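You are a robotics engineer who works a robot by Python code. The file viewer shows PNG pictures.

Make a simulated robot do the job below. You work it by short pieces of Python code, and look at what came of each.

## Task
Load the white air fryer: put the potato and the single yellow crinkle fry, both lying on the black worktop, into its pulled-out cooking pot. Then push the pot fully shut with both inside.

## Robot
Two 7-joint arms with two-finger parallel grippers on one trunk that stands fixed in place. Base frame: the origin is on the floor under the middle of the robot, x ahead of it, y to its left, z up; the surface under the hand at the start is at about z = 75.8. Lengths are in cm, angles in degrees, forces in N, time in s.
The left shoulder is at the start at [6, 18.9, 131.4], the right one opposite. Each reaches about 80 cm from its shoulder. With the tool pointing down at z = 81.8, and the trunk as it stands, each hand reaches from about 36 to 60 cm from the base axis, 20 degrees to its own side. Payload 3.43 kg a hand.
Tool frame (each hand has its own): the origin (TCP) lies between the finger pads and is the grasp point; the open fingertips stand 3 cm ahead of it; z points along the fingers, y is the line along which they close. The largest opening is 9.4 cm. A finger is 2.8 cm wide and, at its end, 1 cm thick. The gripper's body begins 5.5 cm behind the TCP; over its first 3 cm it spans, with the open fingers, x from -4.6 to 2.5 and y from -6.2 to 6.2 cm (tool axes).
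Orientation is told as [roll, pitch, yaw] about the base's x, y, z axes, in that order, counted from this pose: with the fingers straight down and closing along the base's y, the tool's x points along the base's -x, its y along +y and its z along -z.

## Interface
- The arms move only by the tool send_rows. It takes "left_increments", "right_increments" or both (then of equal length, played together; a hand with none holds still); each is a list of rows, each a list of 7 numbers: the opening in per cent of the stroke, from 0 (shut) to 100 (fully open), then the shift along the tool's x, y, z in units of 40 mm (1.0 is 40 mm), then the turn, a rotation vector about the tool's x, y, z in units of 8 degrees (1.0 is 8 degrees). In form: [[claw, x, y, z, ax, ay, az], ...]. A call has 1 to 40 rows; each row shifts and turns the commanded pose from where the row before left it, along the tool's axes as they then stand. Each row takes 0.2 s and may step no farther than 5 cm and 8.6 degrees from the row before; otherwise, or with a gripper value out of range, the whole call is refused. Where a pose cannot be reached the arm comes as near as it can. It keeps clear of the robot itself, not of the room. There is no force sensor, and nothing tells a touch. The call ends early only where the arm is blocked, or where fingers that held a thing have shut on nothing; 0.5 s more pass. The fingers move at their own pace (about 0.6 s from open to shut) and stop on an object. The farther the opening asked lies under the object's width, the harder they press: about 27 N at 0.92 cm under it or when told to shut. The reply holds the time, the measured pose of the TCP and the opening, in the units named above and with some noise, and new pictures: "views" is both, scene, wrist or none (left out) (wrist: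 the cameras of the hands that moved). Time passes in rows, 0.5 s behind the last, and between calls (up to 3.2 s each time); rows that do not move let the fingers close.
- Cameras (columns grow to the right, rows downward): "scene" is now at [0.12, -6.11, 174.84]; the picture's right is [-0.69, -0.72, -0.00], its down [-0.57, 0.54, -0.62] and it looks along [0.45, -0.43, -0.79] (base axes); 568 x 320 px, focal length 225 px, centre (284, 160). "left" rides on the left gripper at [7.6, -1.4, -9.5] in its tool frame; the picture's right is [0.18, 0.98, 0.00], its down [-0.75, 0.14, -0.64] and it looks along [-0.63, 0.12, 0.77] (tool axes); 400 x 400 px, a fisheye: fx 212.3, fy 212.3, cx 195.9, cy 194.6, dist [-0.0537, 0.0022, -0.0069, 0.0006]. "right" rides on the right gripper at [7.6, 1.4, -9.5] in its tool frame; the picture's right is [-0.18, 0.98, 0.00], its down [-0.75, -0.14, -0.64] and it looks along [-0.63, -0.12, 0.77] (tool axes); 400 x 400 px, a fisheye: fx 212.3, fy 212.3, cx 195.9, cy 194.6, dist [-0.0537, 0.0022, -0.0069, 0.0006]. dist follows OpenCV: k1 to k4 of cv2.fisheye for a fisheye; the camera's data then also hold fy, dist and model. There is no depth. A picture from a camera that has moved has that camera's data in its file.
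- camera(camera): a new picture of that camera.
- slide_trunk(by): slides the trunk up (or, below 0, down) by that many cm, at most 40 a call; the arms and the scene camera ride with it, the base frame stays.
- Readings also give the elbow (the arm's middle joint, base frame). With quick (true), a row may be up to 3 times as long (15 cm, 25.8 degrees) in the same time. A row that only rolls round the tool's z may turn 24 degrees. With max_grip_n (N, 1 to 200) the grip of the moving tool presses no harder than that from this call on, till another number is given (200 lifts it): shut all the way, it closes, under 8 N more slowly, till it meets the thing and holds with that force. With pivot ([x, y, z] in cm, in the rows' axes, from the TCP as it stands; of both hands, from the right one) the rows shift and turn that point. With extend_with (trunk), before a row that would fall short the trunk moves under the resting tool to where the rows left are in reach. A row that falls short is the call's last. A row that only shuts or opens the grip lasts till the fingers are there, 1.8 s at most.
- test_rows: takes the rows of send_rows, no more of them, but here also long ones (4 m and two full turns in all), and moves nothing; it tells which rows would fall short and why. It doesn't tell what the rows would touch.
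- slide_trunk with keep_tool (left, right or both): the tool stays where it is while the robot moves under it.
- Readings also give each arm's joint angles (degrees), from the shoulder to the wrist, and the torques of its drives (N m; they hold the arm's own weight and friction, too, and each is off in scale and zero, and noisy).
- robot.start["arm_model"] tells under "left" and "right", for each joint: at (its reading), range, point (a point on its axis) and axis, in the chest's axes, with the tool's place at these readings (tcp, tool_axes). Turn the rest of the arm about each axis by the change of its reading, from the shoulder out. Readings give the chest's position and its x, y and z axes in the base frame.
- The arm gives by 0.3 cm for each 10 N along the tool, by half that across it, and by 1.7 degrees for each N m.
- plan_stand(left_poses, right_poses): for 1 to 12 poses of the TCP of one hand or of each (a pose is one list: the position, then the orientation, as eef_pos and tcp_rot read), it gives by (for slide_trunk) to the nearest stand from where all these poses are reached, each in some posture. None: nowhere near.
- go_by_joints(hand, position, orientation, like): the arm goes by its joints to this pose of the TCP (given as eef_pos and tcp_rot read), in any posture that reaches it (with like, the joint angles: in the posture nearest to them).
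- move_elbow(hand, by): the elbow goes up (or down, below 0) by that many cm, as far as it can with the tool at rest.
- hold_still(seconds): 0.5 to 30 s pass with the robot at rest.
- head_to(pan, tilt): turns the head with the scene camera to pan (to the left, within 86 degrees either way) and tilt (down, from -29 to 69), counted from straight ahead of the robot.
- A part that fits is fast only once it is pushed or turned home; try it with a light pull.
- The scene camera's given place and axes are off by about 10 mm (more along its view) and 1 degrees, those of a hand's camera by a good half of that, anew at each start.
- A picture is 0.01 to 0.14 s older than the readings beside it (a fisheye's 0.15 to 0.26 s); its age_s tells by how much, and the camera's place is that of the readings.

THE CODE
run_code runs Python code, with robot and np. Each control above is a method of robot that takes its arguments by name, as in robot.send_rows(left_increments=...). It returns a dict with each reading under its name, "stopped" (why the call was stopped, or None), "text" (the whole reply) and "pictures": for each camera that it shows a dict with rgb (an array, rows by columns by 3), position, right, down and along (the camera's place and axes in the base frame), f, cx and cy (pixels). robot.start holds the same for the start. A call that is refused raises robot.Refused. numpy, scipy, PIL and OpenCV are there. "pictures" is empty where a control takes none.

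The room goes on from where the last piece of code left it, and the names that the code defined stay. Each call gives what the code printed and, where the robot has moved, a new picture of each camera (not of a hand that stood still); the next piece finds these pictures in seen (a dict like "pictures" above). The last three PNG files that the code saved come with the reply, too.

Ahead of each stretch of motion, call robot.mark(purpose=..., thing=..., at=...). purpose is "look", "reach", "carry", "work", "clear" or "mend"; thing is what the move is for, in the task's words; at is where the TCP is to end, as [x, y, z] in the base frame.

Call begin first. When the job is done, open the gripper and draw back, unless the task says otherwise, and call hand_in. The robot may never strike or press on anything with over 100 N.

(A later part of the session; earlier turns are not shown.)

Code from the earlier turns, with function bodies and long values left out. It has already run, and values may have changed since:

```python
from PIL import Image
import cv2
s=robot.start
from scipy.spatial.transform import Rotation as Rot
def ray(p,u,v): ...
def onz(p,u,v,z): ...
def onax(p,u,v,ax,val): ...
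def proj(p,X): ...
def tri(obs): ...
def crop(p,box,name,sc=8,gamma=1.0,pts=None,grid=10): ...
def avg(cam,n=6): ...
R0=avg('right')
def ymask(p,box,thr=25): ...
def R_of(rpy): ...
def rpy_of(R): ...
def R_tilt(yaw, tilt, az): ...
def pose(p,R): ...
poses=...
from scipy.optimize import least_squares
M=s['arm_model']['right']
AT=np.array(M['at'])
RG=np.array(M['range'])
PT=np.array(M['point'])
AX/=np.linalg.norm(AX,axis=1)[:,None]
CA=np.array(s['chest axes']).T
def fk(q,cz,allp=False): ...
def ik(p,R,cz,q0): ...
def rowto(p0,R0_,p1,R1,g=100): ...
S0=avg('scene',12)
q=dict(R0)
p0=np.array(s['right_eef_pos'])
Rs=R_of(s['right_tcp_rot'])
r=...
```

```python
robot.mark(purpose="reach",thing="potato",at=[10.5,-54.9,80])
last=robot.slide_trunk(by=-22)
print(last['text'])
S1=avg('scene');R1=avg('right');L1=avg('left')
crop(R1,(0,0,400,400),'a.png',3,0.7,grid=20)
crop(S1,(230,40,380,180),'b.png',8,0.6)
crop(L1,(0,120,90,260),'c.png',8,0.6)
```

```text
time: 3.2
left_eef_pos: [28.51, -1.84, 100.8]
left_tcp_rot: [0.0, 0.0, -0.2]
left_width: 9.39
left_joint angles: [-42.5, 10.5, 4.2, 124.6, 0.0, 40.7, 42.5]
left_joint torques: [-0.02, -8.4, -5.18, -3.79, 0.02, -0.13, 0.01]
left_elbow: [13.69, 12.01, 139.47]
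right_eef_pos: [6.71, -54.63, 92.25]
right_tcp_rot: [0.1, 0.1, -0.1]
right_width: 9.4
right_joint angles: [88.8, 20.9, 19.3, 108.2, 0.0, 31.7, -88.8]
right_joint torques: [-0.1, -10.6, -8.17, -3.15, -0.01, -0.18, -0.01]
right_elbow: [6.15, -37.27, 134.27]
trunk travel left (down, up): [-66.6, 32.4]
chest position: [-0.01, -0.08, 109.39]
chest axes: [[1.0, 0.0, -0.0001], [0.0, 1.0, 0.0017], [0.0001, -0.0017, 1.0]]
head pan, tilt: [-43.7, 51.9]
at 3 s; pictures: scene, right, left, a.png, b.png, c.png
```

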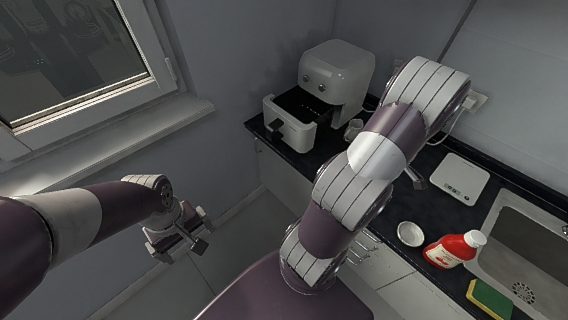

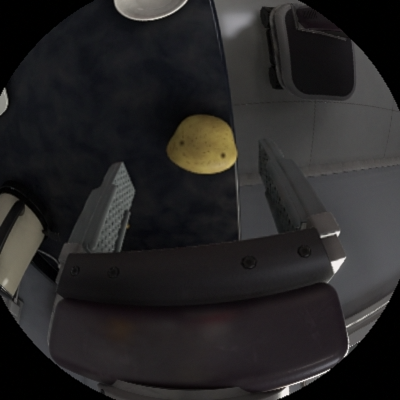

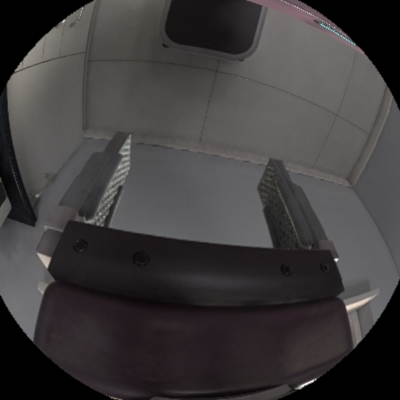

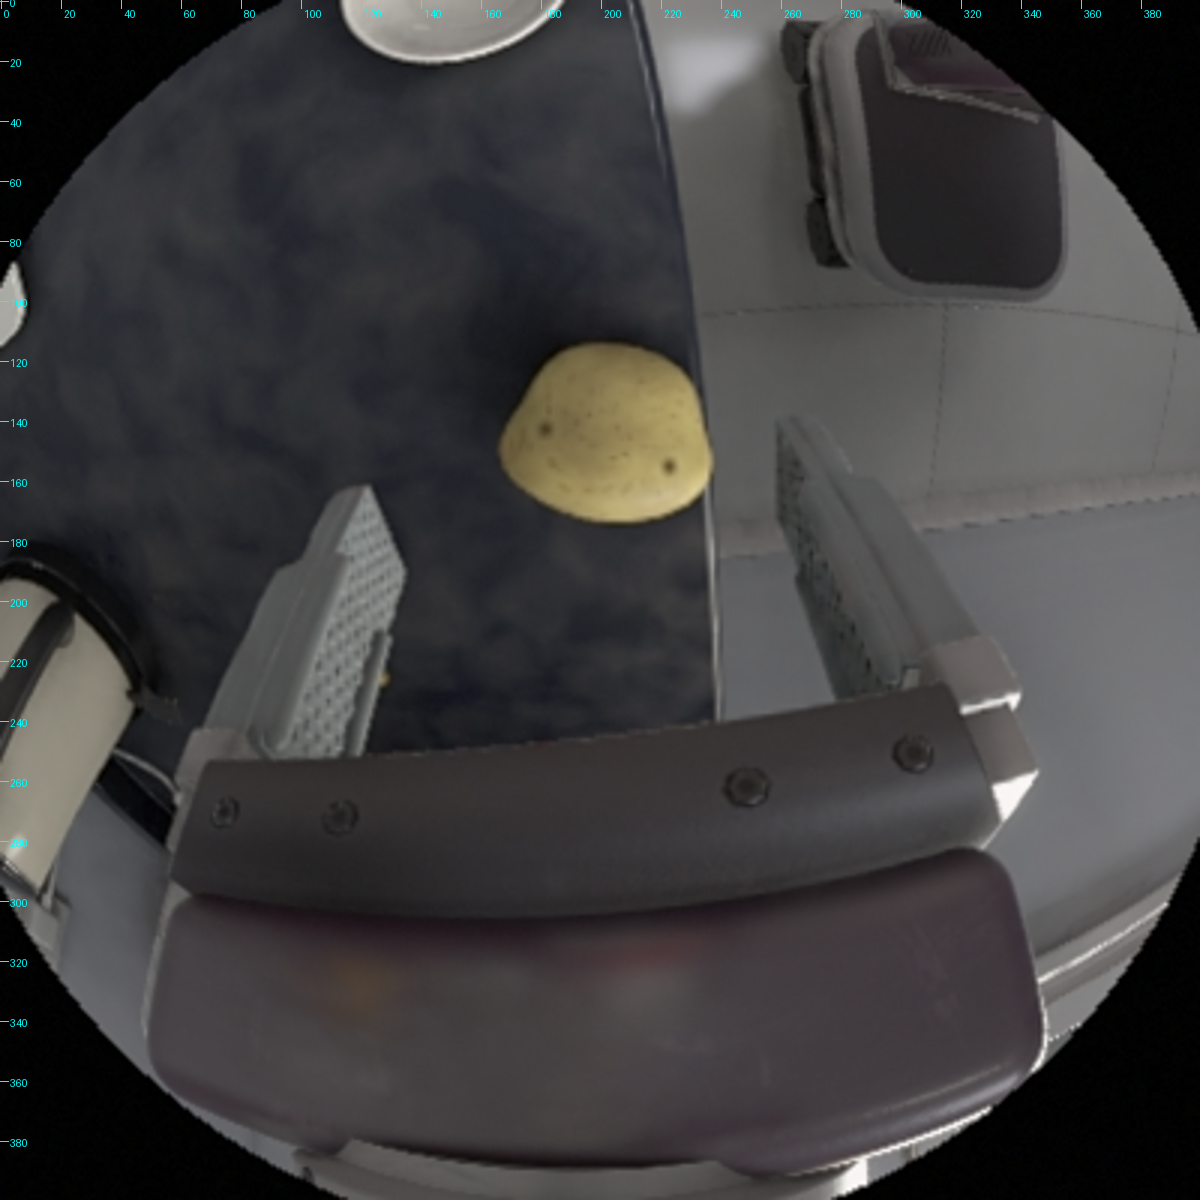

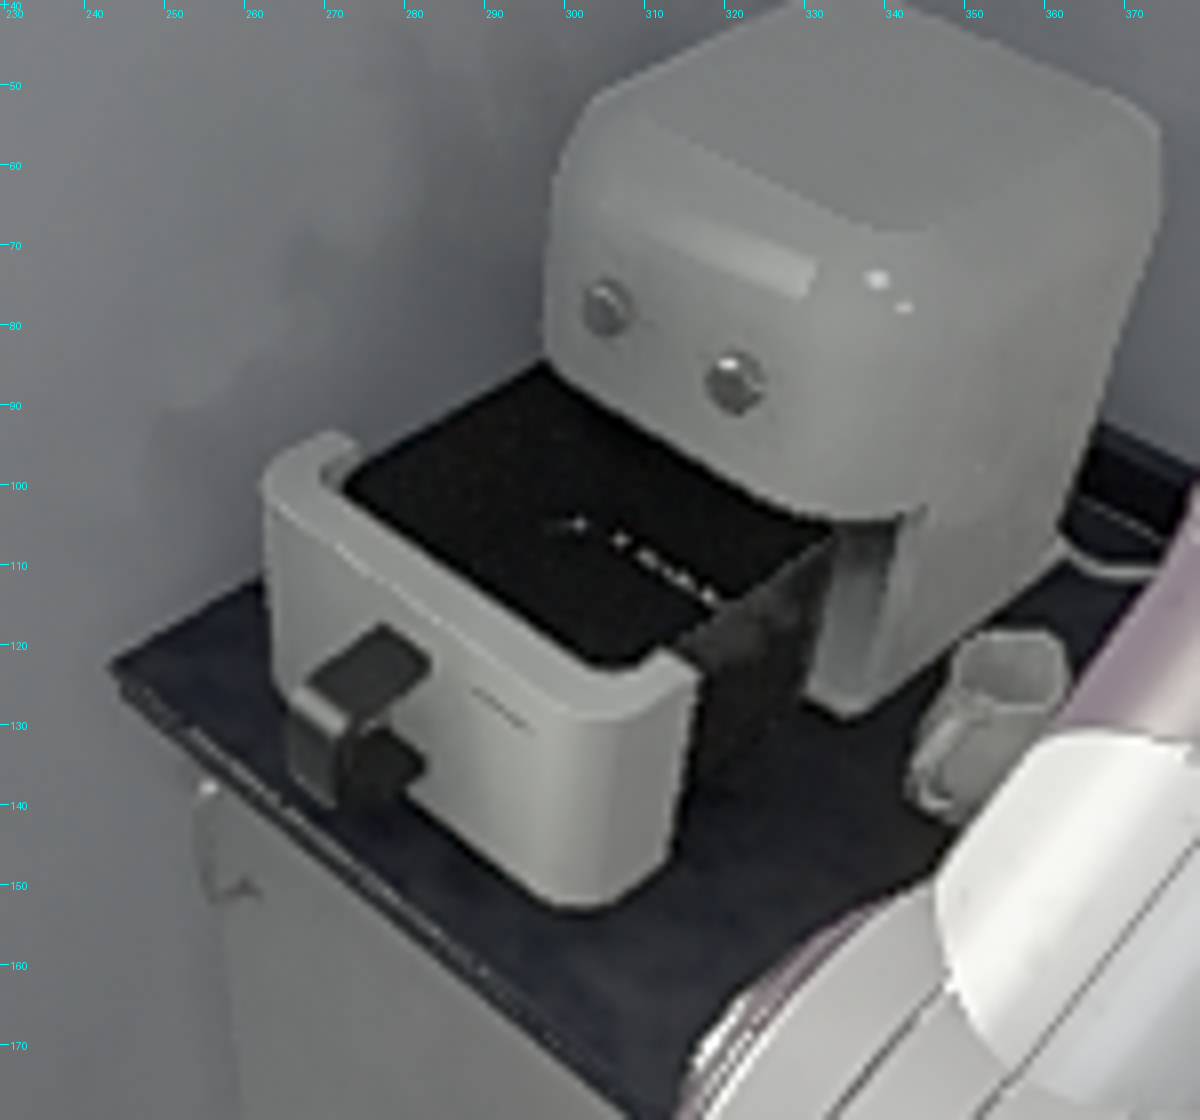

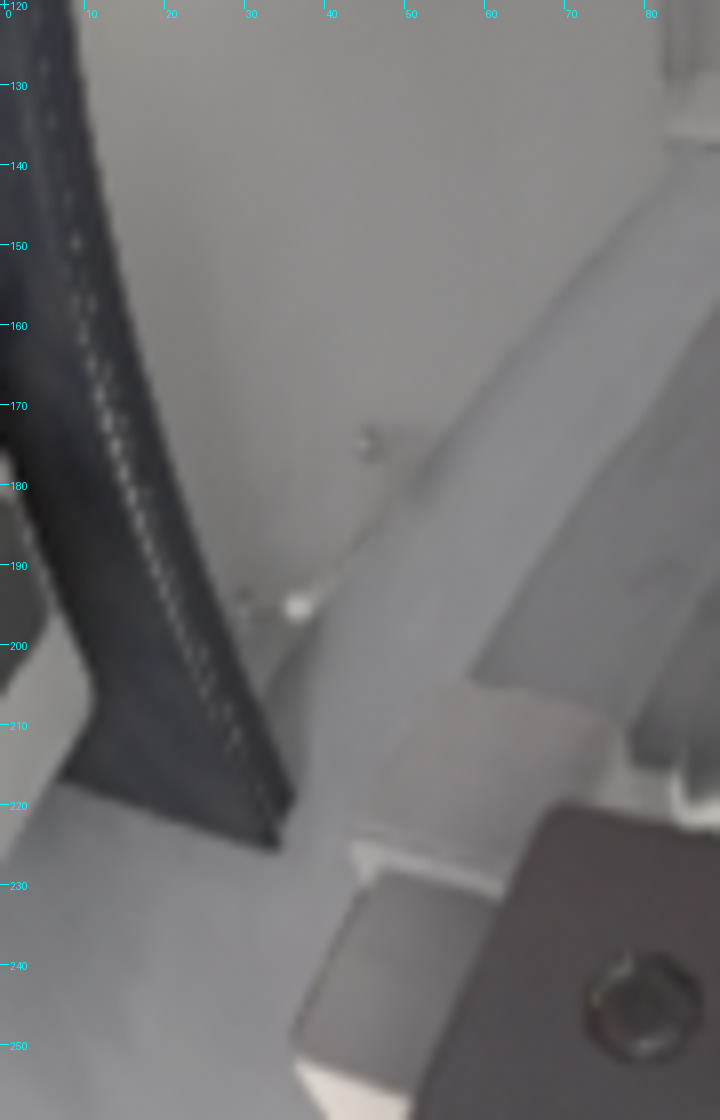

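```python
def avg(cam,n=6):
    ps=[robot.camera(camera=cam)['pictures'][cam] for _ in range(n)]
    q=dict(ps[-1]);q['rgb']=np.mean([np.array(p['rgb'],float) for p in ps],0)
    for k in ('position','right','down','along'): q[k]=np.mean([p[k] for p in ps],0)
    q['sd']=np.std([p['position'] for p in ps],0)
    return q
R1=avg('right');print(R1['position'],R1['sd'])
print(robot.camera(camera='right').keys())
print('spotA',tri([(R0,186.5,97),(R1,181.5,142.3)]))
print('spotB',tri([(R0,209.3,104.2),(R1,222.6,155)]))
c0=ymask(R0,(170,75,225,125),22);c1=ymask(R1,(155,105,245,185),22)
for z in (77.5,78.5,79.5):
  for p,c in ((R0,c0),(R1,c1)):
    W=np.array([onz(p,u,v,z) for u,v in c[::4]])
    print(z,W.min(0),W.max(0),(W.min(0)+W.max(0))/2)
Rt=R_of(last['right_tcp_rot']);pt=np.array(last['right_eef_pos'])
tips=[pt+Rt@np.array([x,y,z]) for x in (-1.4,0,1.4) for y in (-4.7,4.7) for z in (3,0,-3)]
crop(R1,(55,140,155,270),'a.png',9,0.7,pts=tips)
crop(R1,(250,125,350,255),'b.png',9,0.7,pts=tips)
crop(R1,(150,100,250,190),'c.png',10,0.8)
```

```text
[ -0.87 -53.27 101.98] [0. 0. 0.]
dict_keys(['stopped', 'text', 'taken', 'pictures'])
spotA (array([  8.71, -56.8 ,  81.05]), [0.19448591510960417, 0.19448591510960153])
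spotB (array([ 10.94, -52.57,  81.49]), [0.1516215361553998, 0.1516215361553932])
77.5 [  6.79 -59.35  77.5 ] [ 15.11 -50.55  77.5 ] [ 10.95 -54.95  77.5 ]
77.5 [  7.07 -59.34  77.5 ] [ 15.96 -50.24  77.5 ] [ 11.51 -54.79  77.5 ]
78.5 [  6.62 -59.22  78.5 ] [ 14.76 -50.61  78.5 ] [ 10.69 -54.92  78.5 ]
78.5 [  6.74 -59.09  78.5 ] [ 15.27 -50.36  78.5 ] [ 11.01 -54.73  78.5 ]
79.5 [  6.46 -59.09  79.5 ] [ 14.42 -50.67  79.5 ] [ 10.44 -54.88  79.5 ]
79.5 [  6.42 -58.84  79.5 ] [ 14.58 -50.49  79.5 ] [ 10.5  -54.66  79.5 ]
at 3 s; pictures: a.png, b.png, c.png
```

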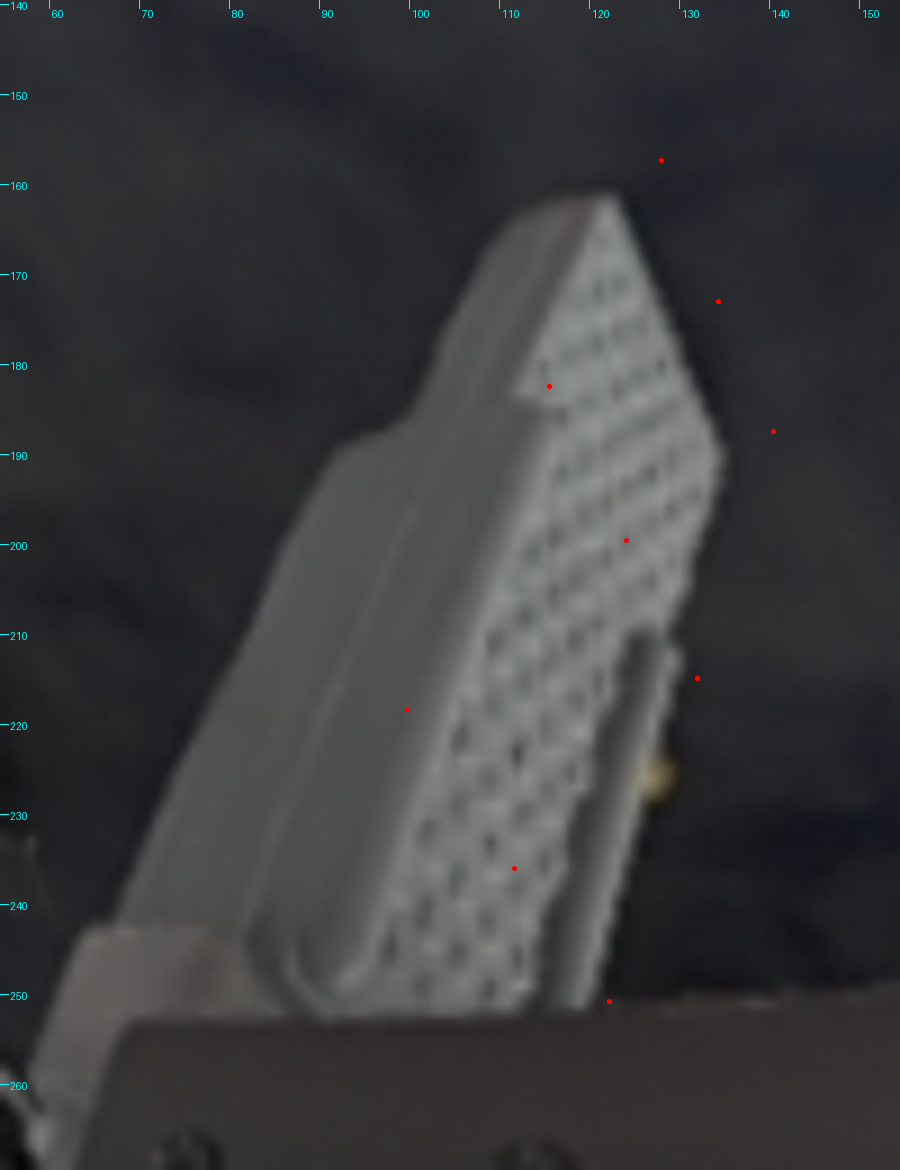

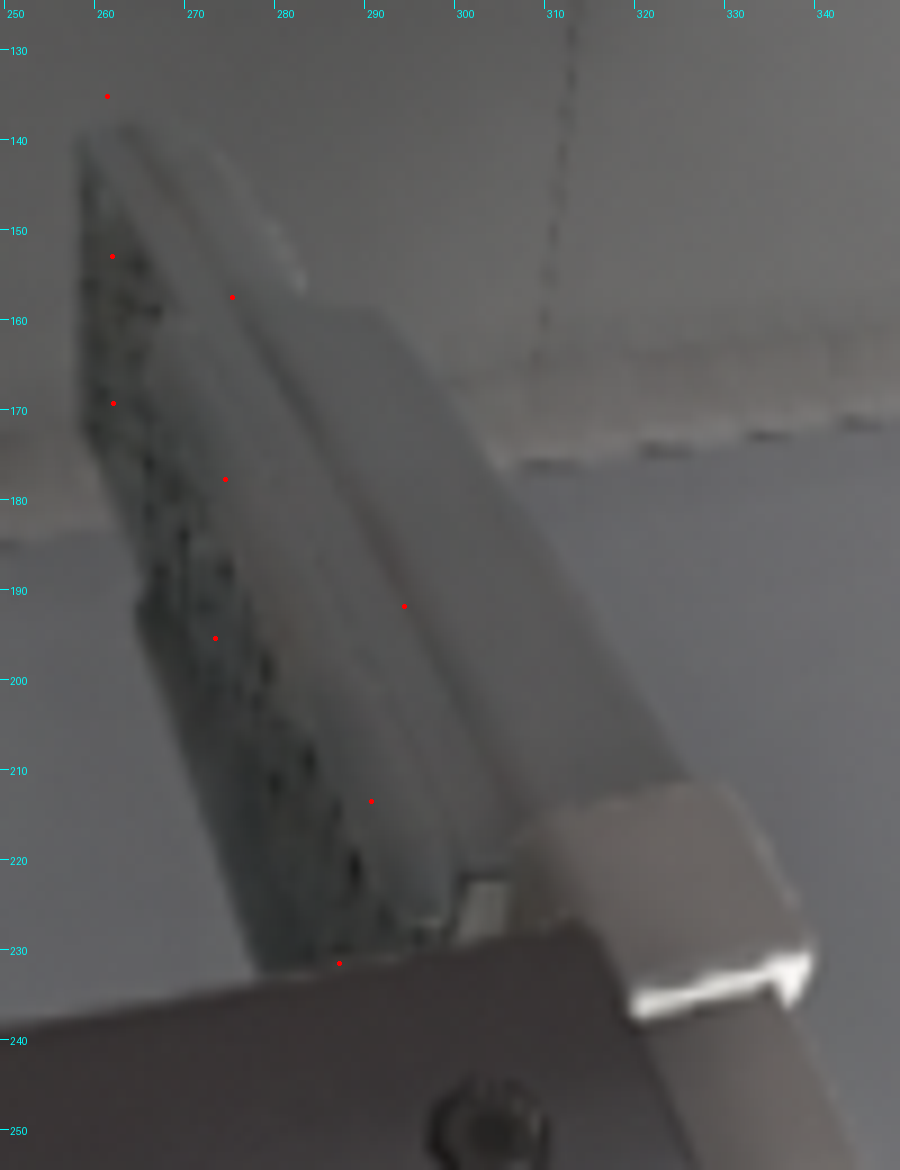

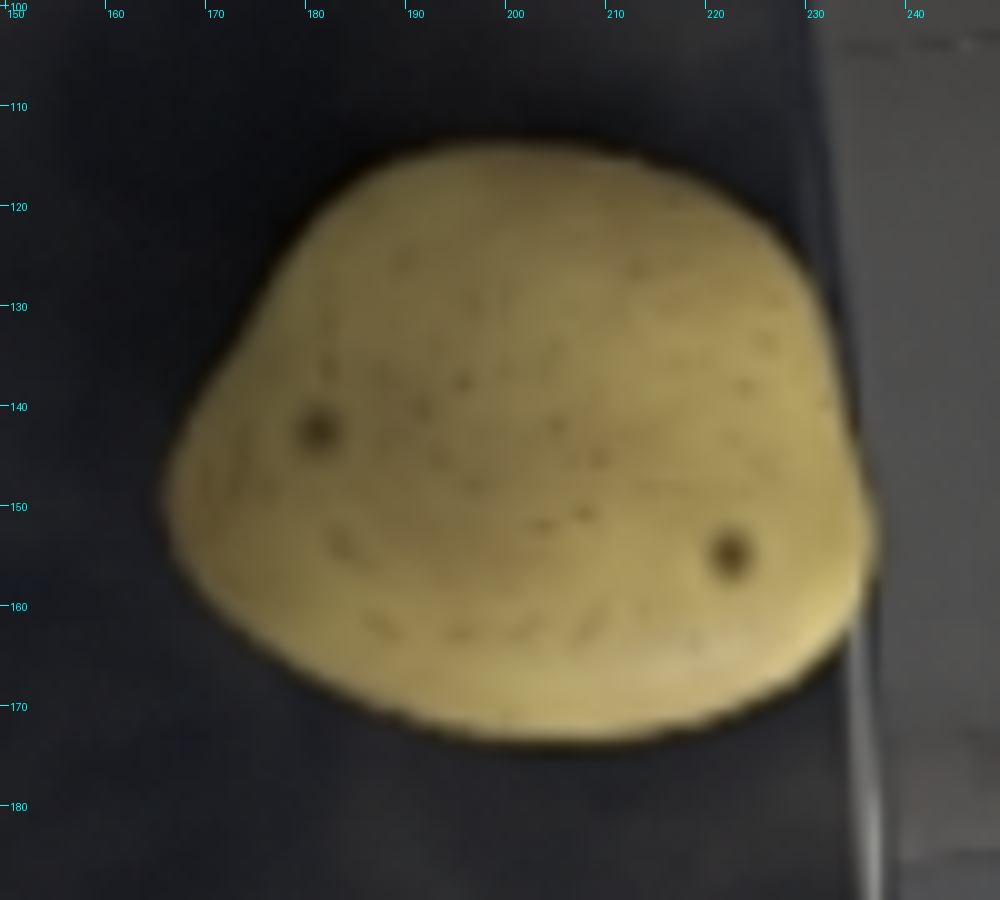

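```python
from scipy.spatial.transform import Slerp
from scipy.ndimage import gaussian_filter1d
cur_p=np.array(last['right_eef_pos']);cur_R=R_of(last['right_tcp_rot']);cur_g=100.
def plan(wps,v=3.0,w=7.0,smooth=0.05,nmin=3,p0=None,R0_=None,g0=None):
    # wps: list of (p,R,g); flowing path with rounded corners and eased ends
    ps=[cur_p if p0 is None else np.array(p0,float)]+[np.array(x[0],float) for x in wps]
    Rs=[cur_R if R0_ is None else R0_]+[x[1] for x in wps]
    gs=[cur_g if g0 is None else g0]+[x[2] for x in wps]
    d=[max(np.linalg.norm(ps[i+1]-ps[i])/v,np.degrees(Rot.from_matrix(Rs[i].T@Rs[i+1]).magnitude())/w,1e-3) for i in range(len(wps))]
    T=np.r_[0,np.cumsum(d)];N=601;t=np.linspace(0,T[-1],N)
    P=np.array([np.interp(t,T,[p[k] for p in ps]) for k in range(3)]).T
    Q=Slerp(T,Rot.from_matrix(Rs))(np.clip(t,0,T[-1])).as_quat()
    for i in range(1,N):
        if Q[i]@Q[i-1]<0:Q[i]*=-1
    A=np.c_[P,Q]
    if smooth and len(wps)>1:
        E=np.r_[2*A[0]-A[:0:-1],A,2*A[-1]-A[-2::-1]]
        A=gaussian_filter1d(E,smooth*N,axis=0)[N-1:2*N-1]
    n=max(nmin,int(np.ceil(T[-1]+2)))
    sp=np.minimum(1,np.minimum(np.arange(1,n+1),np.arange(n,0,-1))/3.);u=np.cumsum(sp)/sp.sum()
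    out=[]
    for x in u:
        a=np.array([np.interp(x*T[-1],t,A[:,k]) for k in range(7)])
        out.append((a[:3],Rot.from_quat(a[3:]).as_matrix(),float(np.interp(x*T[-1],T,gs))))
    return out
def rows_of(path):
    p,R=cur_p,cur_R;rows=[]
    for a,b,g in path:
        rows.append([float(x) for x in rowto(p,R,a,b,np.clip(g,0,100))]);p,R=a,b
    return rows
def go(path,**kw):
    global cur_p,cur_R,cur_g,last
    rows=rows_of(path)
    t=robot.test_rows(right_increments=rows)['text']
    if 'every row is in reach' not in t: print('NOT RUN',t);return None
    last=robot.send_rows(right_increments=rows,**kw)
    cur_p,cur_R,cur_g=path[-1]
    mp=np.array(last['right_eef_pos']);mR=R_of(last['right_tcp_rot'])
    print(len(rows),'rows; stopped',last['stopped'],'pos',mp,'err',mp-cur_p,'roterr',Rot.from_matrix(mR@cur_R.T).as_rotvec(degrees=True),'w',last['right_width'])
    print('  q',last['right_joint angles'],'tau',last['right_joint torques'],'chest',last['chest position'])
    if last['stopped']: cur_p,cur_R=mp,mR
    return last
go(plan([([10.5,-54.7,88],R_of([0,0,68]),100)],w=8))
R2=avg('right');T2=(np.array(last['right_eef_pos']),R_of(last['right_tcp_rot']))
crop(R2,(0,0,400,400),'a.png',3,0.7,grid=20)
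```

```text
11 rows; stopped None pos [ 10.54 -54.72  88.21] err [ 0.04 -0.02  0.21] roterr [-0.07 -0.19  0.2 ] w 9.4
  q [83.0, 25.6, 22.7, 106.1, 0.3, 25.4, -151.4] tau [0.16, -11.89, -8.34, -2.63, -0.01, -0.19, -0.03] chest [-0.0, -0.08, 109.39]
at 7 s; pictures: scene, right, a.png
```

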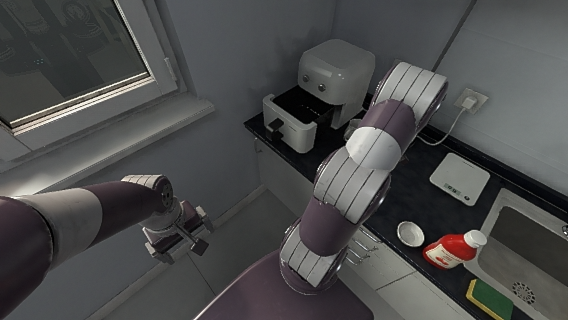

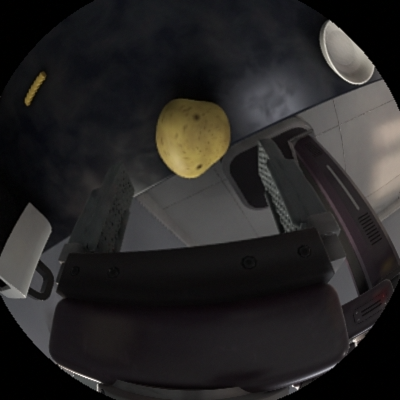

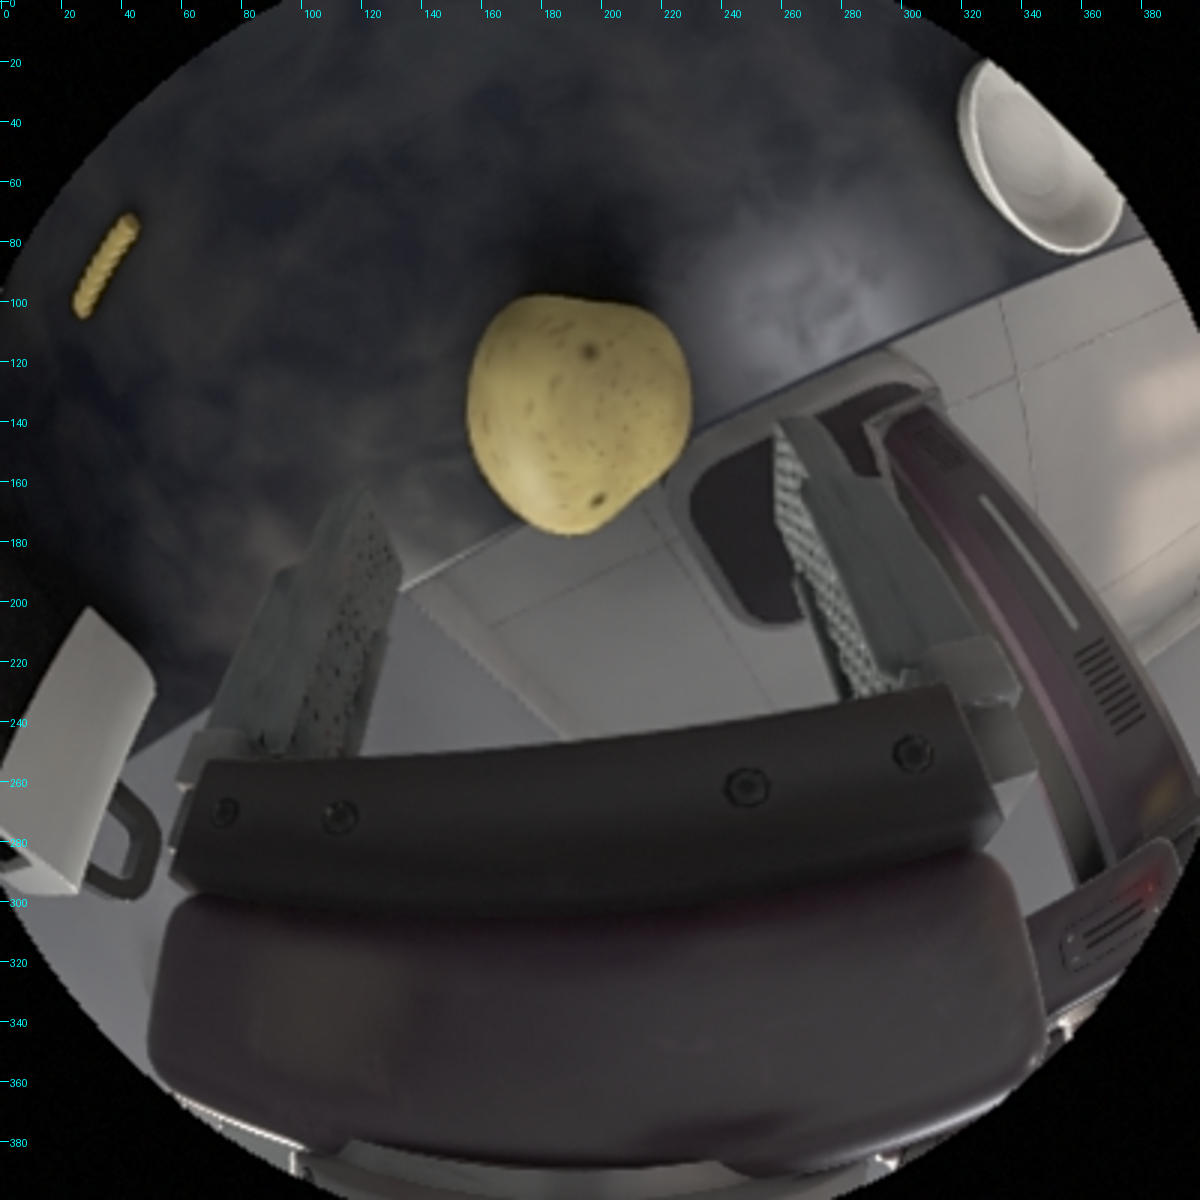

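```python
def corr(p,x):
    q=dict(p);C=np.array([p['right'],p['down'],p['along']]).T
    C2=C@Rot.from_rotvec(np.radians(x[3:6])).as_matrix()
    q['position']=p['position']+C@x[:3];q['right'],q['down'],q['along']=C2.T
    return q
def projN(p,X):
    d=X-p['position'];c=np.stack([d@p['right'],d@p['down'],d@p['along']],-1)
    if p.get('model')=='fisheye':
        r=np.hypot(c[...,0],c[...,1]);th=np.arctan2(r,c[...,2]);k=p['dist']
        rd=th*(1+k[0]*th**2+k[1]*th**4+k[2]*th**6+k[3]*th**8)
        return np.stack([p['cx']+p['f']*rd*c[...,0]/r,p['cy']+p['fy']*rd*c[...,1]/r],-1)
    return np.stack([p['cx']+p['f']*c[...,0]/c[...,2],p['cy']+p['f']*c[...,1]/c[...,2]],-1)
def rect(p,z,xr,yr,res=0.1):
    xs=np.arange(xr[0],xr[1],res);ys=np.arange(yr[1],yr[0],-res)
    X,Y=np.meshgrid(xs,ys);uv=projN(p,np.stack([X,Y,np.full_like(X,z)],-1)).astype(np.float32)
    return cv2.remap(np.array(p['rgb'],np.float32),uv[...,0],uv[...,1],cv2.INTER_CUBIC)
def dark(p,u,v,r=3):
    a=p['rgb'][...,:2].mean(-1);u0,v0=int(round(u)),int(round(v))
    b=a[v0-r:v0+r+1,u0-r:u0+r+1];w=np.clip(np.median(b)-b,0,None)**2
    yy,xx=np.mgrid[-r:r+1,-r:r+1];return (u0+(w*xx).sum()/w.sum(),v0+(w*yy).sum()/w.sum())
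def cen(c):
    m=cv2.moments(c.astype(np.float32));return (m['m10']/m['m00'],m['m01']/m['m00'])
f0=ymask(R0,(130,140,155,172),22);f2=ymask(R2,(15,62,55,112),22);c2=ymask(R2,(145,88,240,186),22)
VR={'R0':R0,'R1':R1,'R2':R2}
tracks={'A':[('R0',dark(R0,186.5,97)),('R1',dark(R1,181.5,142.3)),('R2',dark(R2,196.2,116.8))],
'B':[('R0',dark(R0,209.3,104.2)),('R1',dark(R1,222.6,155)),('R2',dark(R2,199,166))],
'fry':[('R0',cen(f0)),('R2',cen(f2))]}
print(tracks)
T1=(pt,Rt)
ftips=[([1.4,-4.7,3],(122.6,160.8)),([-1.4,-4.7,3],(135,190.3)),([1.4,4.7,3],(258.2,139)),([-1.4,4.7,3],(258.5,172))]
def solve():
    names=list(tracks);X0=[tri([(VR[a],*uv) for a,uv in tracks[n]])[0] for n in names]
    def f(x):
        r=list(x[:3]/0.4)+list(x[3:6]/0.5);V={k:corr(v,x) for k,v in VR.items()}
        for i,n in enumerate(names):
            for a,uv in tracks[n]: r+=list((proj(V[a],x[6+3*i:9+3*i])-uv)/0.7)
        for key,T in (('R1',T1),('R2',T2)):
            for X,uv in ftips: r+=list((proj(V[key],T[0]+T[1]@X)-uv)/2.0)
        return np.array(r)
    r=least_squares(f,np.r_[np.zeros(6),np.ravel(X0)]);print(r.fun.round(1))
    return r.x[:6],{n:r.x[6+3*i:9+3*i] for i,n in enumerate(names)}
xr,PX=solve();print(xr,PX)
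ims=[rect(corr(v,xr),75.8,(-15,40),(-85,-45)) for v in (R0,R1,R2)]
Image.fromarray(np.clip(np.vstack(ims)*4,0,255).astype(np.uint8)).save('a.png')
for z in (79,79.5):
  for p,c in ((R0,c0),(R1,c1),(R2,c2)):
    W=np.array([onz(corr(p,xr),u,v,z) for u,v in c[::4]]);Wt=(W-T2[0])@T2[1]
    print(z,'tool',Wt.min(0),Wt.max(0),(Wt.min(0)+Wt.max(0))/2,'contacts x',Wt[Wt[:,1].argmin(),0].round(2),Wt[Wt[:,1].argmax(),0].round(2),np.array(cen(Wt[:,:2])))
ims=[rect(corr(v,xr),79.3,(3,18),(-62,-47),0.04) for v in (R0,R1,R2)]
Image.fromarray(np.clip(np.hstack(ims)*1.3,0,255).astype(np.uint8)).save('b.png')
```

```text
{'A': [('R0', (np.float64(185.83426614745443), np.float64(96.72608297160616))), ('R1', (np.float64(181.38070997381297), np.float64(142.5891976893036))), ('R2', (np.float64(196.14233548084195), np.float64(116.75463453228653)))], 'B': [('R0', (np.float64(209.34312349092752), np.float64(104.15607289805263))), ('R1', (np.float64(222.5672016108742), np.float64(154.97232632393255))), ('R2', (np.float64(199.068625463861), np.float64(166.305882477752)))], 'fry': [('R0', (141.42568672571494, 156.85973500636794)), ('R2', (34.20356369225607, 87.98484237301516))]}
[-0.  -0.5  0.1 -0.5  1.9  0.7  0.8  0.6 -0.3  0.1  0.2 -0.2 -0.2  0.
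  0.1 -0.1 -0.   0.   0.8 -0.  -0.3 -0.4  0.8 -0.9  0.9 -0.6  0.1 -1.3
  0.3 -0.8 -0.8  1.1 -0.5  1.3 -1.1  0.4 -0.8  1. ]
[-0.02 -0.18  0.06 -0.26  0.96  0.35] {'A': array([  8.97, -56.3 ,  80.72]), 'B': array([ 11.35, -51.98,  80.76]), 'fry': array([ 23.34, -71.35,  75.84])}
79 tool [-5.37 -3.74  9.2 ] [3.53 3.91 9.22] [-0.92  0.08  9.21] contacts x -0.73 -0.75 [-0.89  0.  ]
79 tool [-5.23 -3.95  9.2 ] [3.57 4.09 9.22] [-0.83  0.07  9.21] contacts x -0.93 -0.77 [-0.78 -0.05]
79 tool [-5.33 -3.6   9.2 ] [3.46 3.69 9.22] [-0.94  0.04  9.21] contacts x -1.35 -0.1 [-0.82 -0.05]
79.5 tool [-5.28 -3.58  8.7 ] [3.52 3.99 8.72] [-0.88  0.21  8.71] contacts x -0.69 -0.71 [-0.85  0.13]
79.5 tool [-5.05 -3.62  8.7 ] [3.55 4.25 8.72] [-0.75  0.32  8.71] contacts x -0.85 -0.69 [-0.7   0.19]
79.5 tool [-4.98 -3.46  8.7 ] [3.57 3.63 8.72] [-0.7   0.09  8.71] contacts x -1.1 0.12 [-0.59 -0.  ]
at 7 s; pictures: a.png, b.png
```

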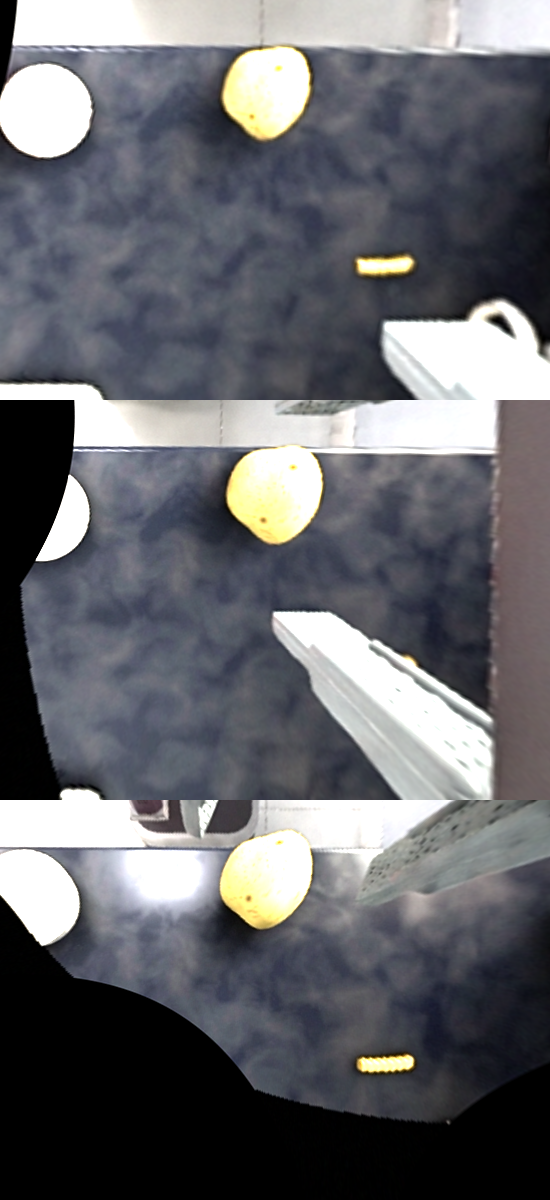

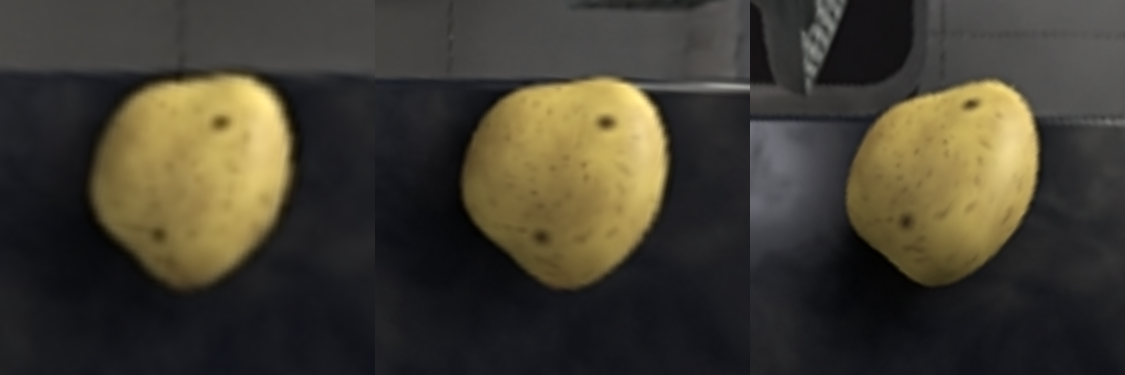

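```python
robot.mark(purpose="reach",thing="potato",at=[10.8,-53.95,80.1])
Rg=R_of([0,0,68])
path=plan([([10.78,-53.95,84.5],Rg,100),([10.78,-53.95,80.0],Rg,100)],v=2.0)
path+= [(path[-1][0],Rg,0.)]
go(path,max_grip_n=22)
R3=avg('right');T3=(np.array(last['right_eef_pos']),R_of(last['right_tcp_rot']))
crop(R3,(0,0,400,400),'a.png',3,0.7,grid=20)
```

```text
8 rows; stopped None pos [ 10.7  -53.92  80.21] err [-0.08  0.03  0.21] roterr [ 0.06 -0.13  0.2 ] w 7.36
  q [82.3, 36.1, 28.0, 101.4, 0.2, 14.5, -150.8] tau [0.0, -12.39, -7.65, -1.27, -0.03, 0.06, -0.01] chest [0.01, -0.1, 109.39]
at 10 s; pictures: scene, right, a.png
```

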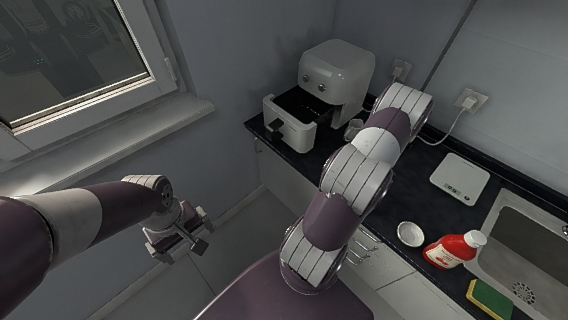

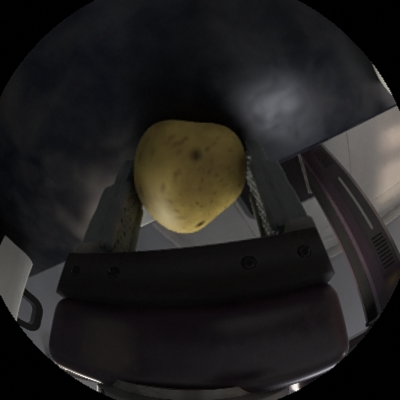

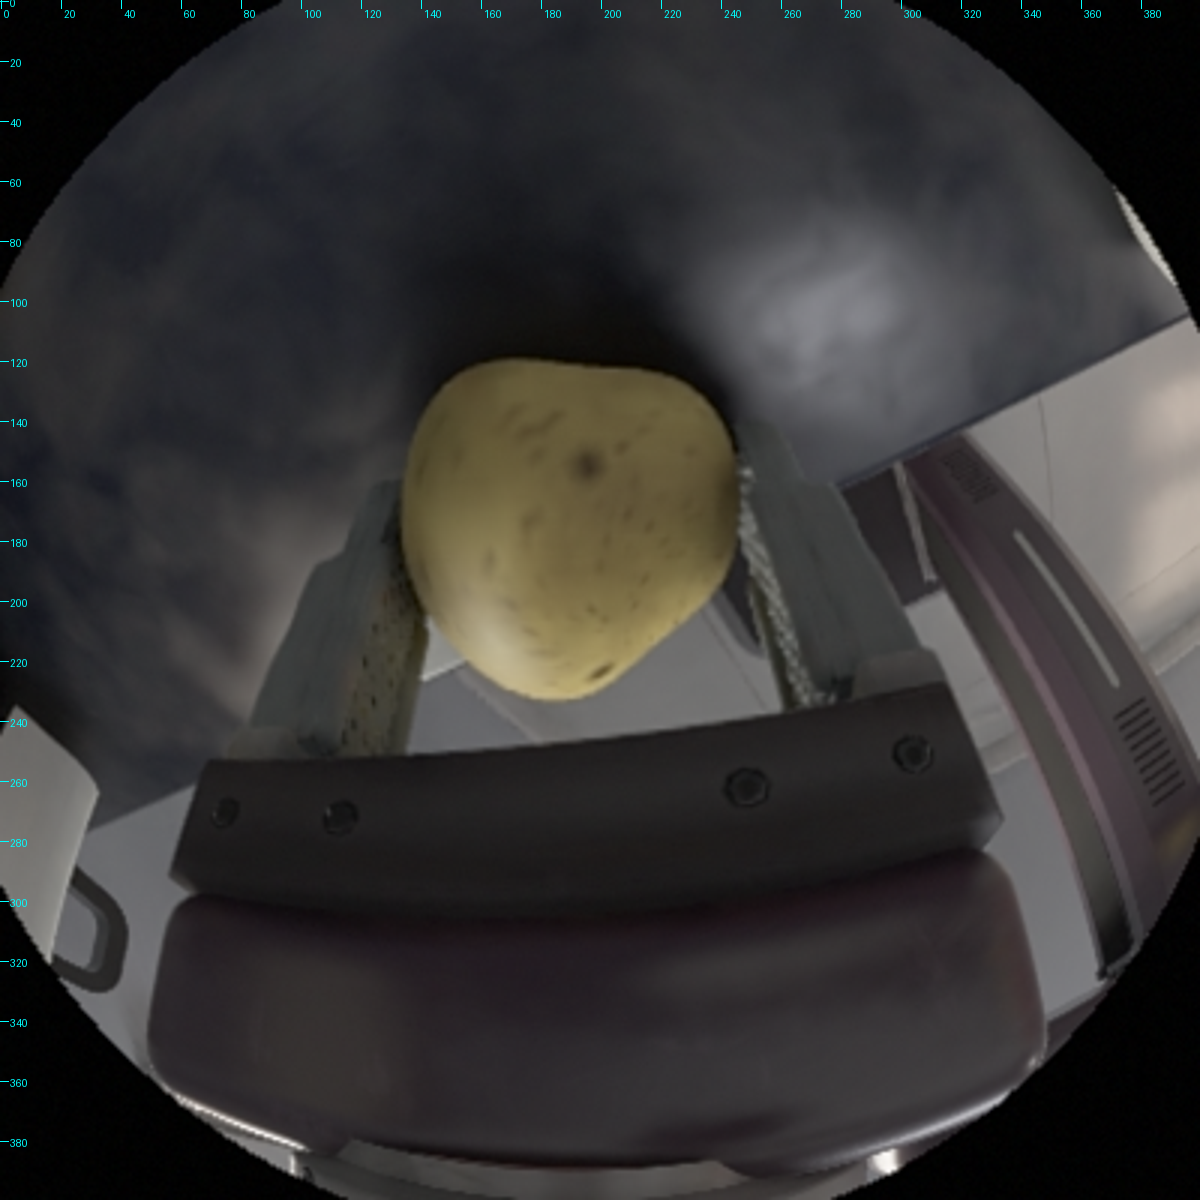

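```python
crop(R2,(0,190,70,310),'a.png',10,0.6)
crop(R3,(0,225,70,340),'b.png',10,0.6)
crop(S1,(238,70,348,160),'c.png',12,0.7)
```

```text
at 10 s; pictures: a.png, b.png, c.png
```

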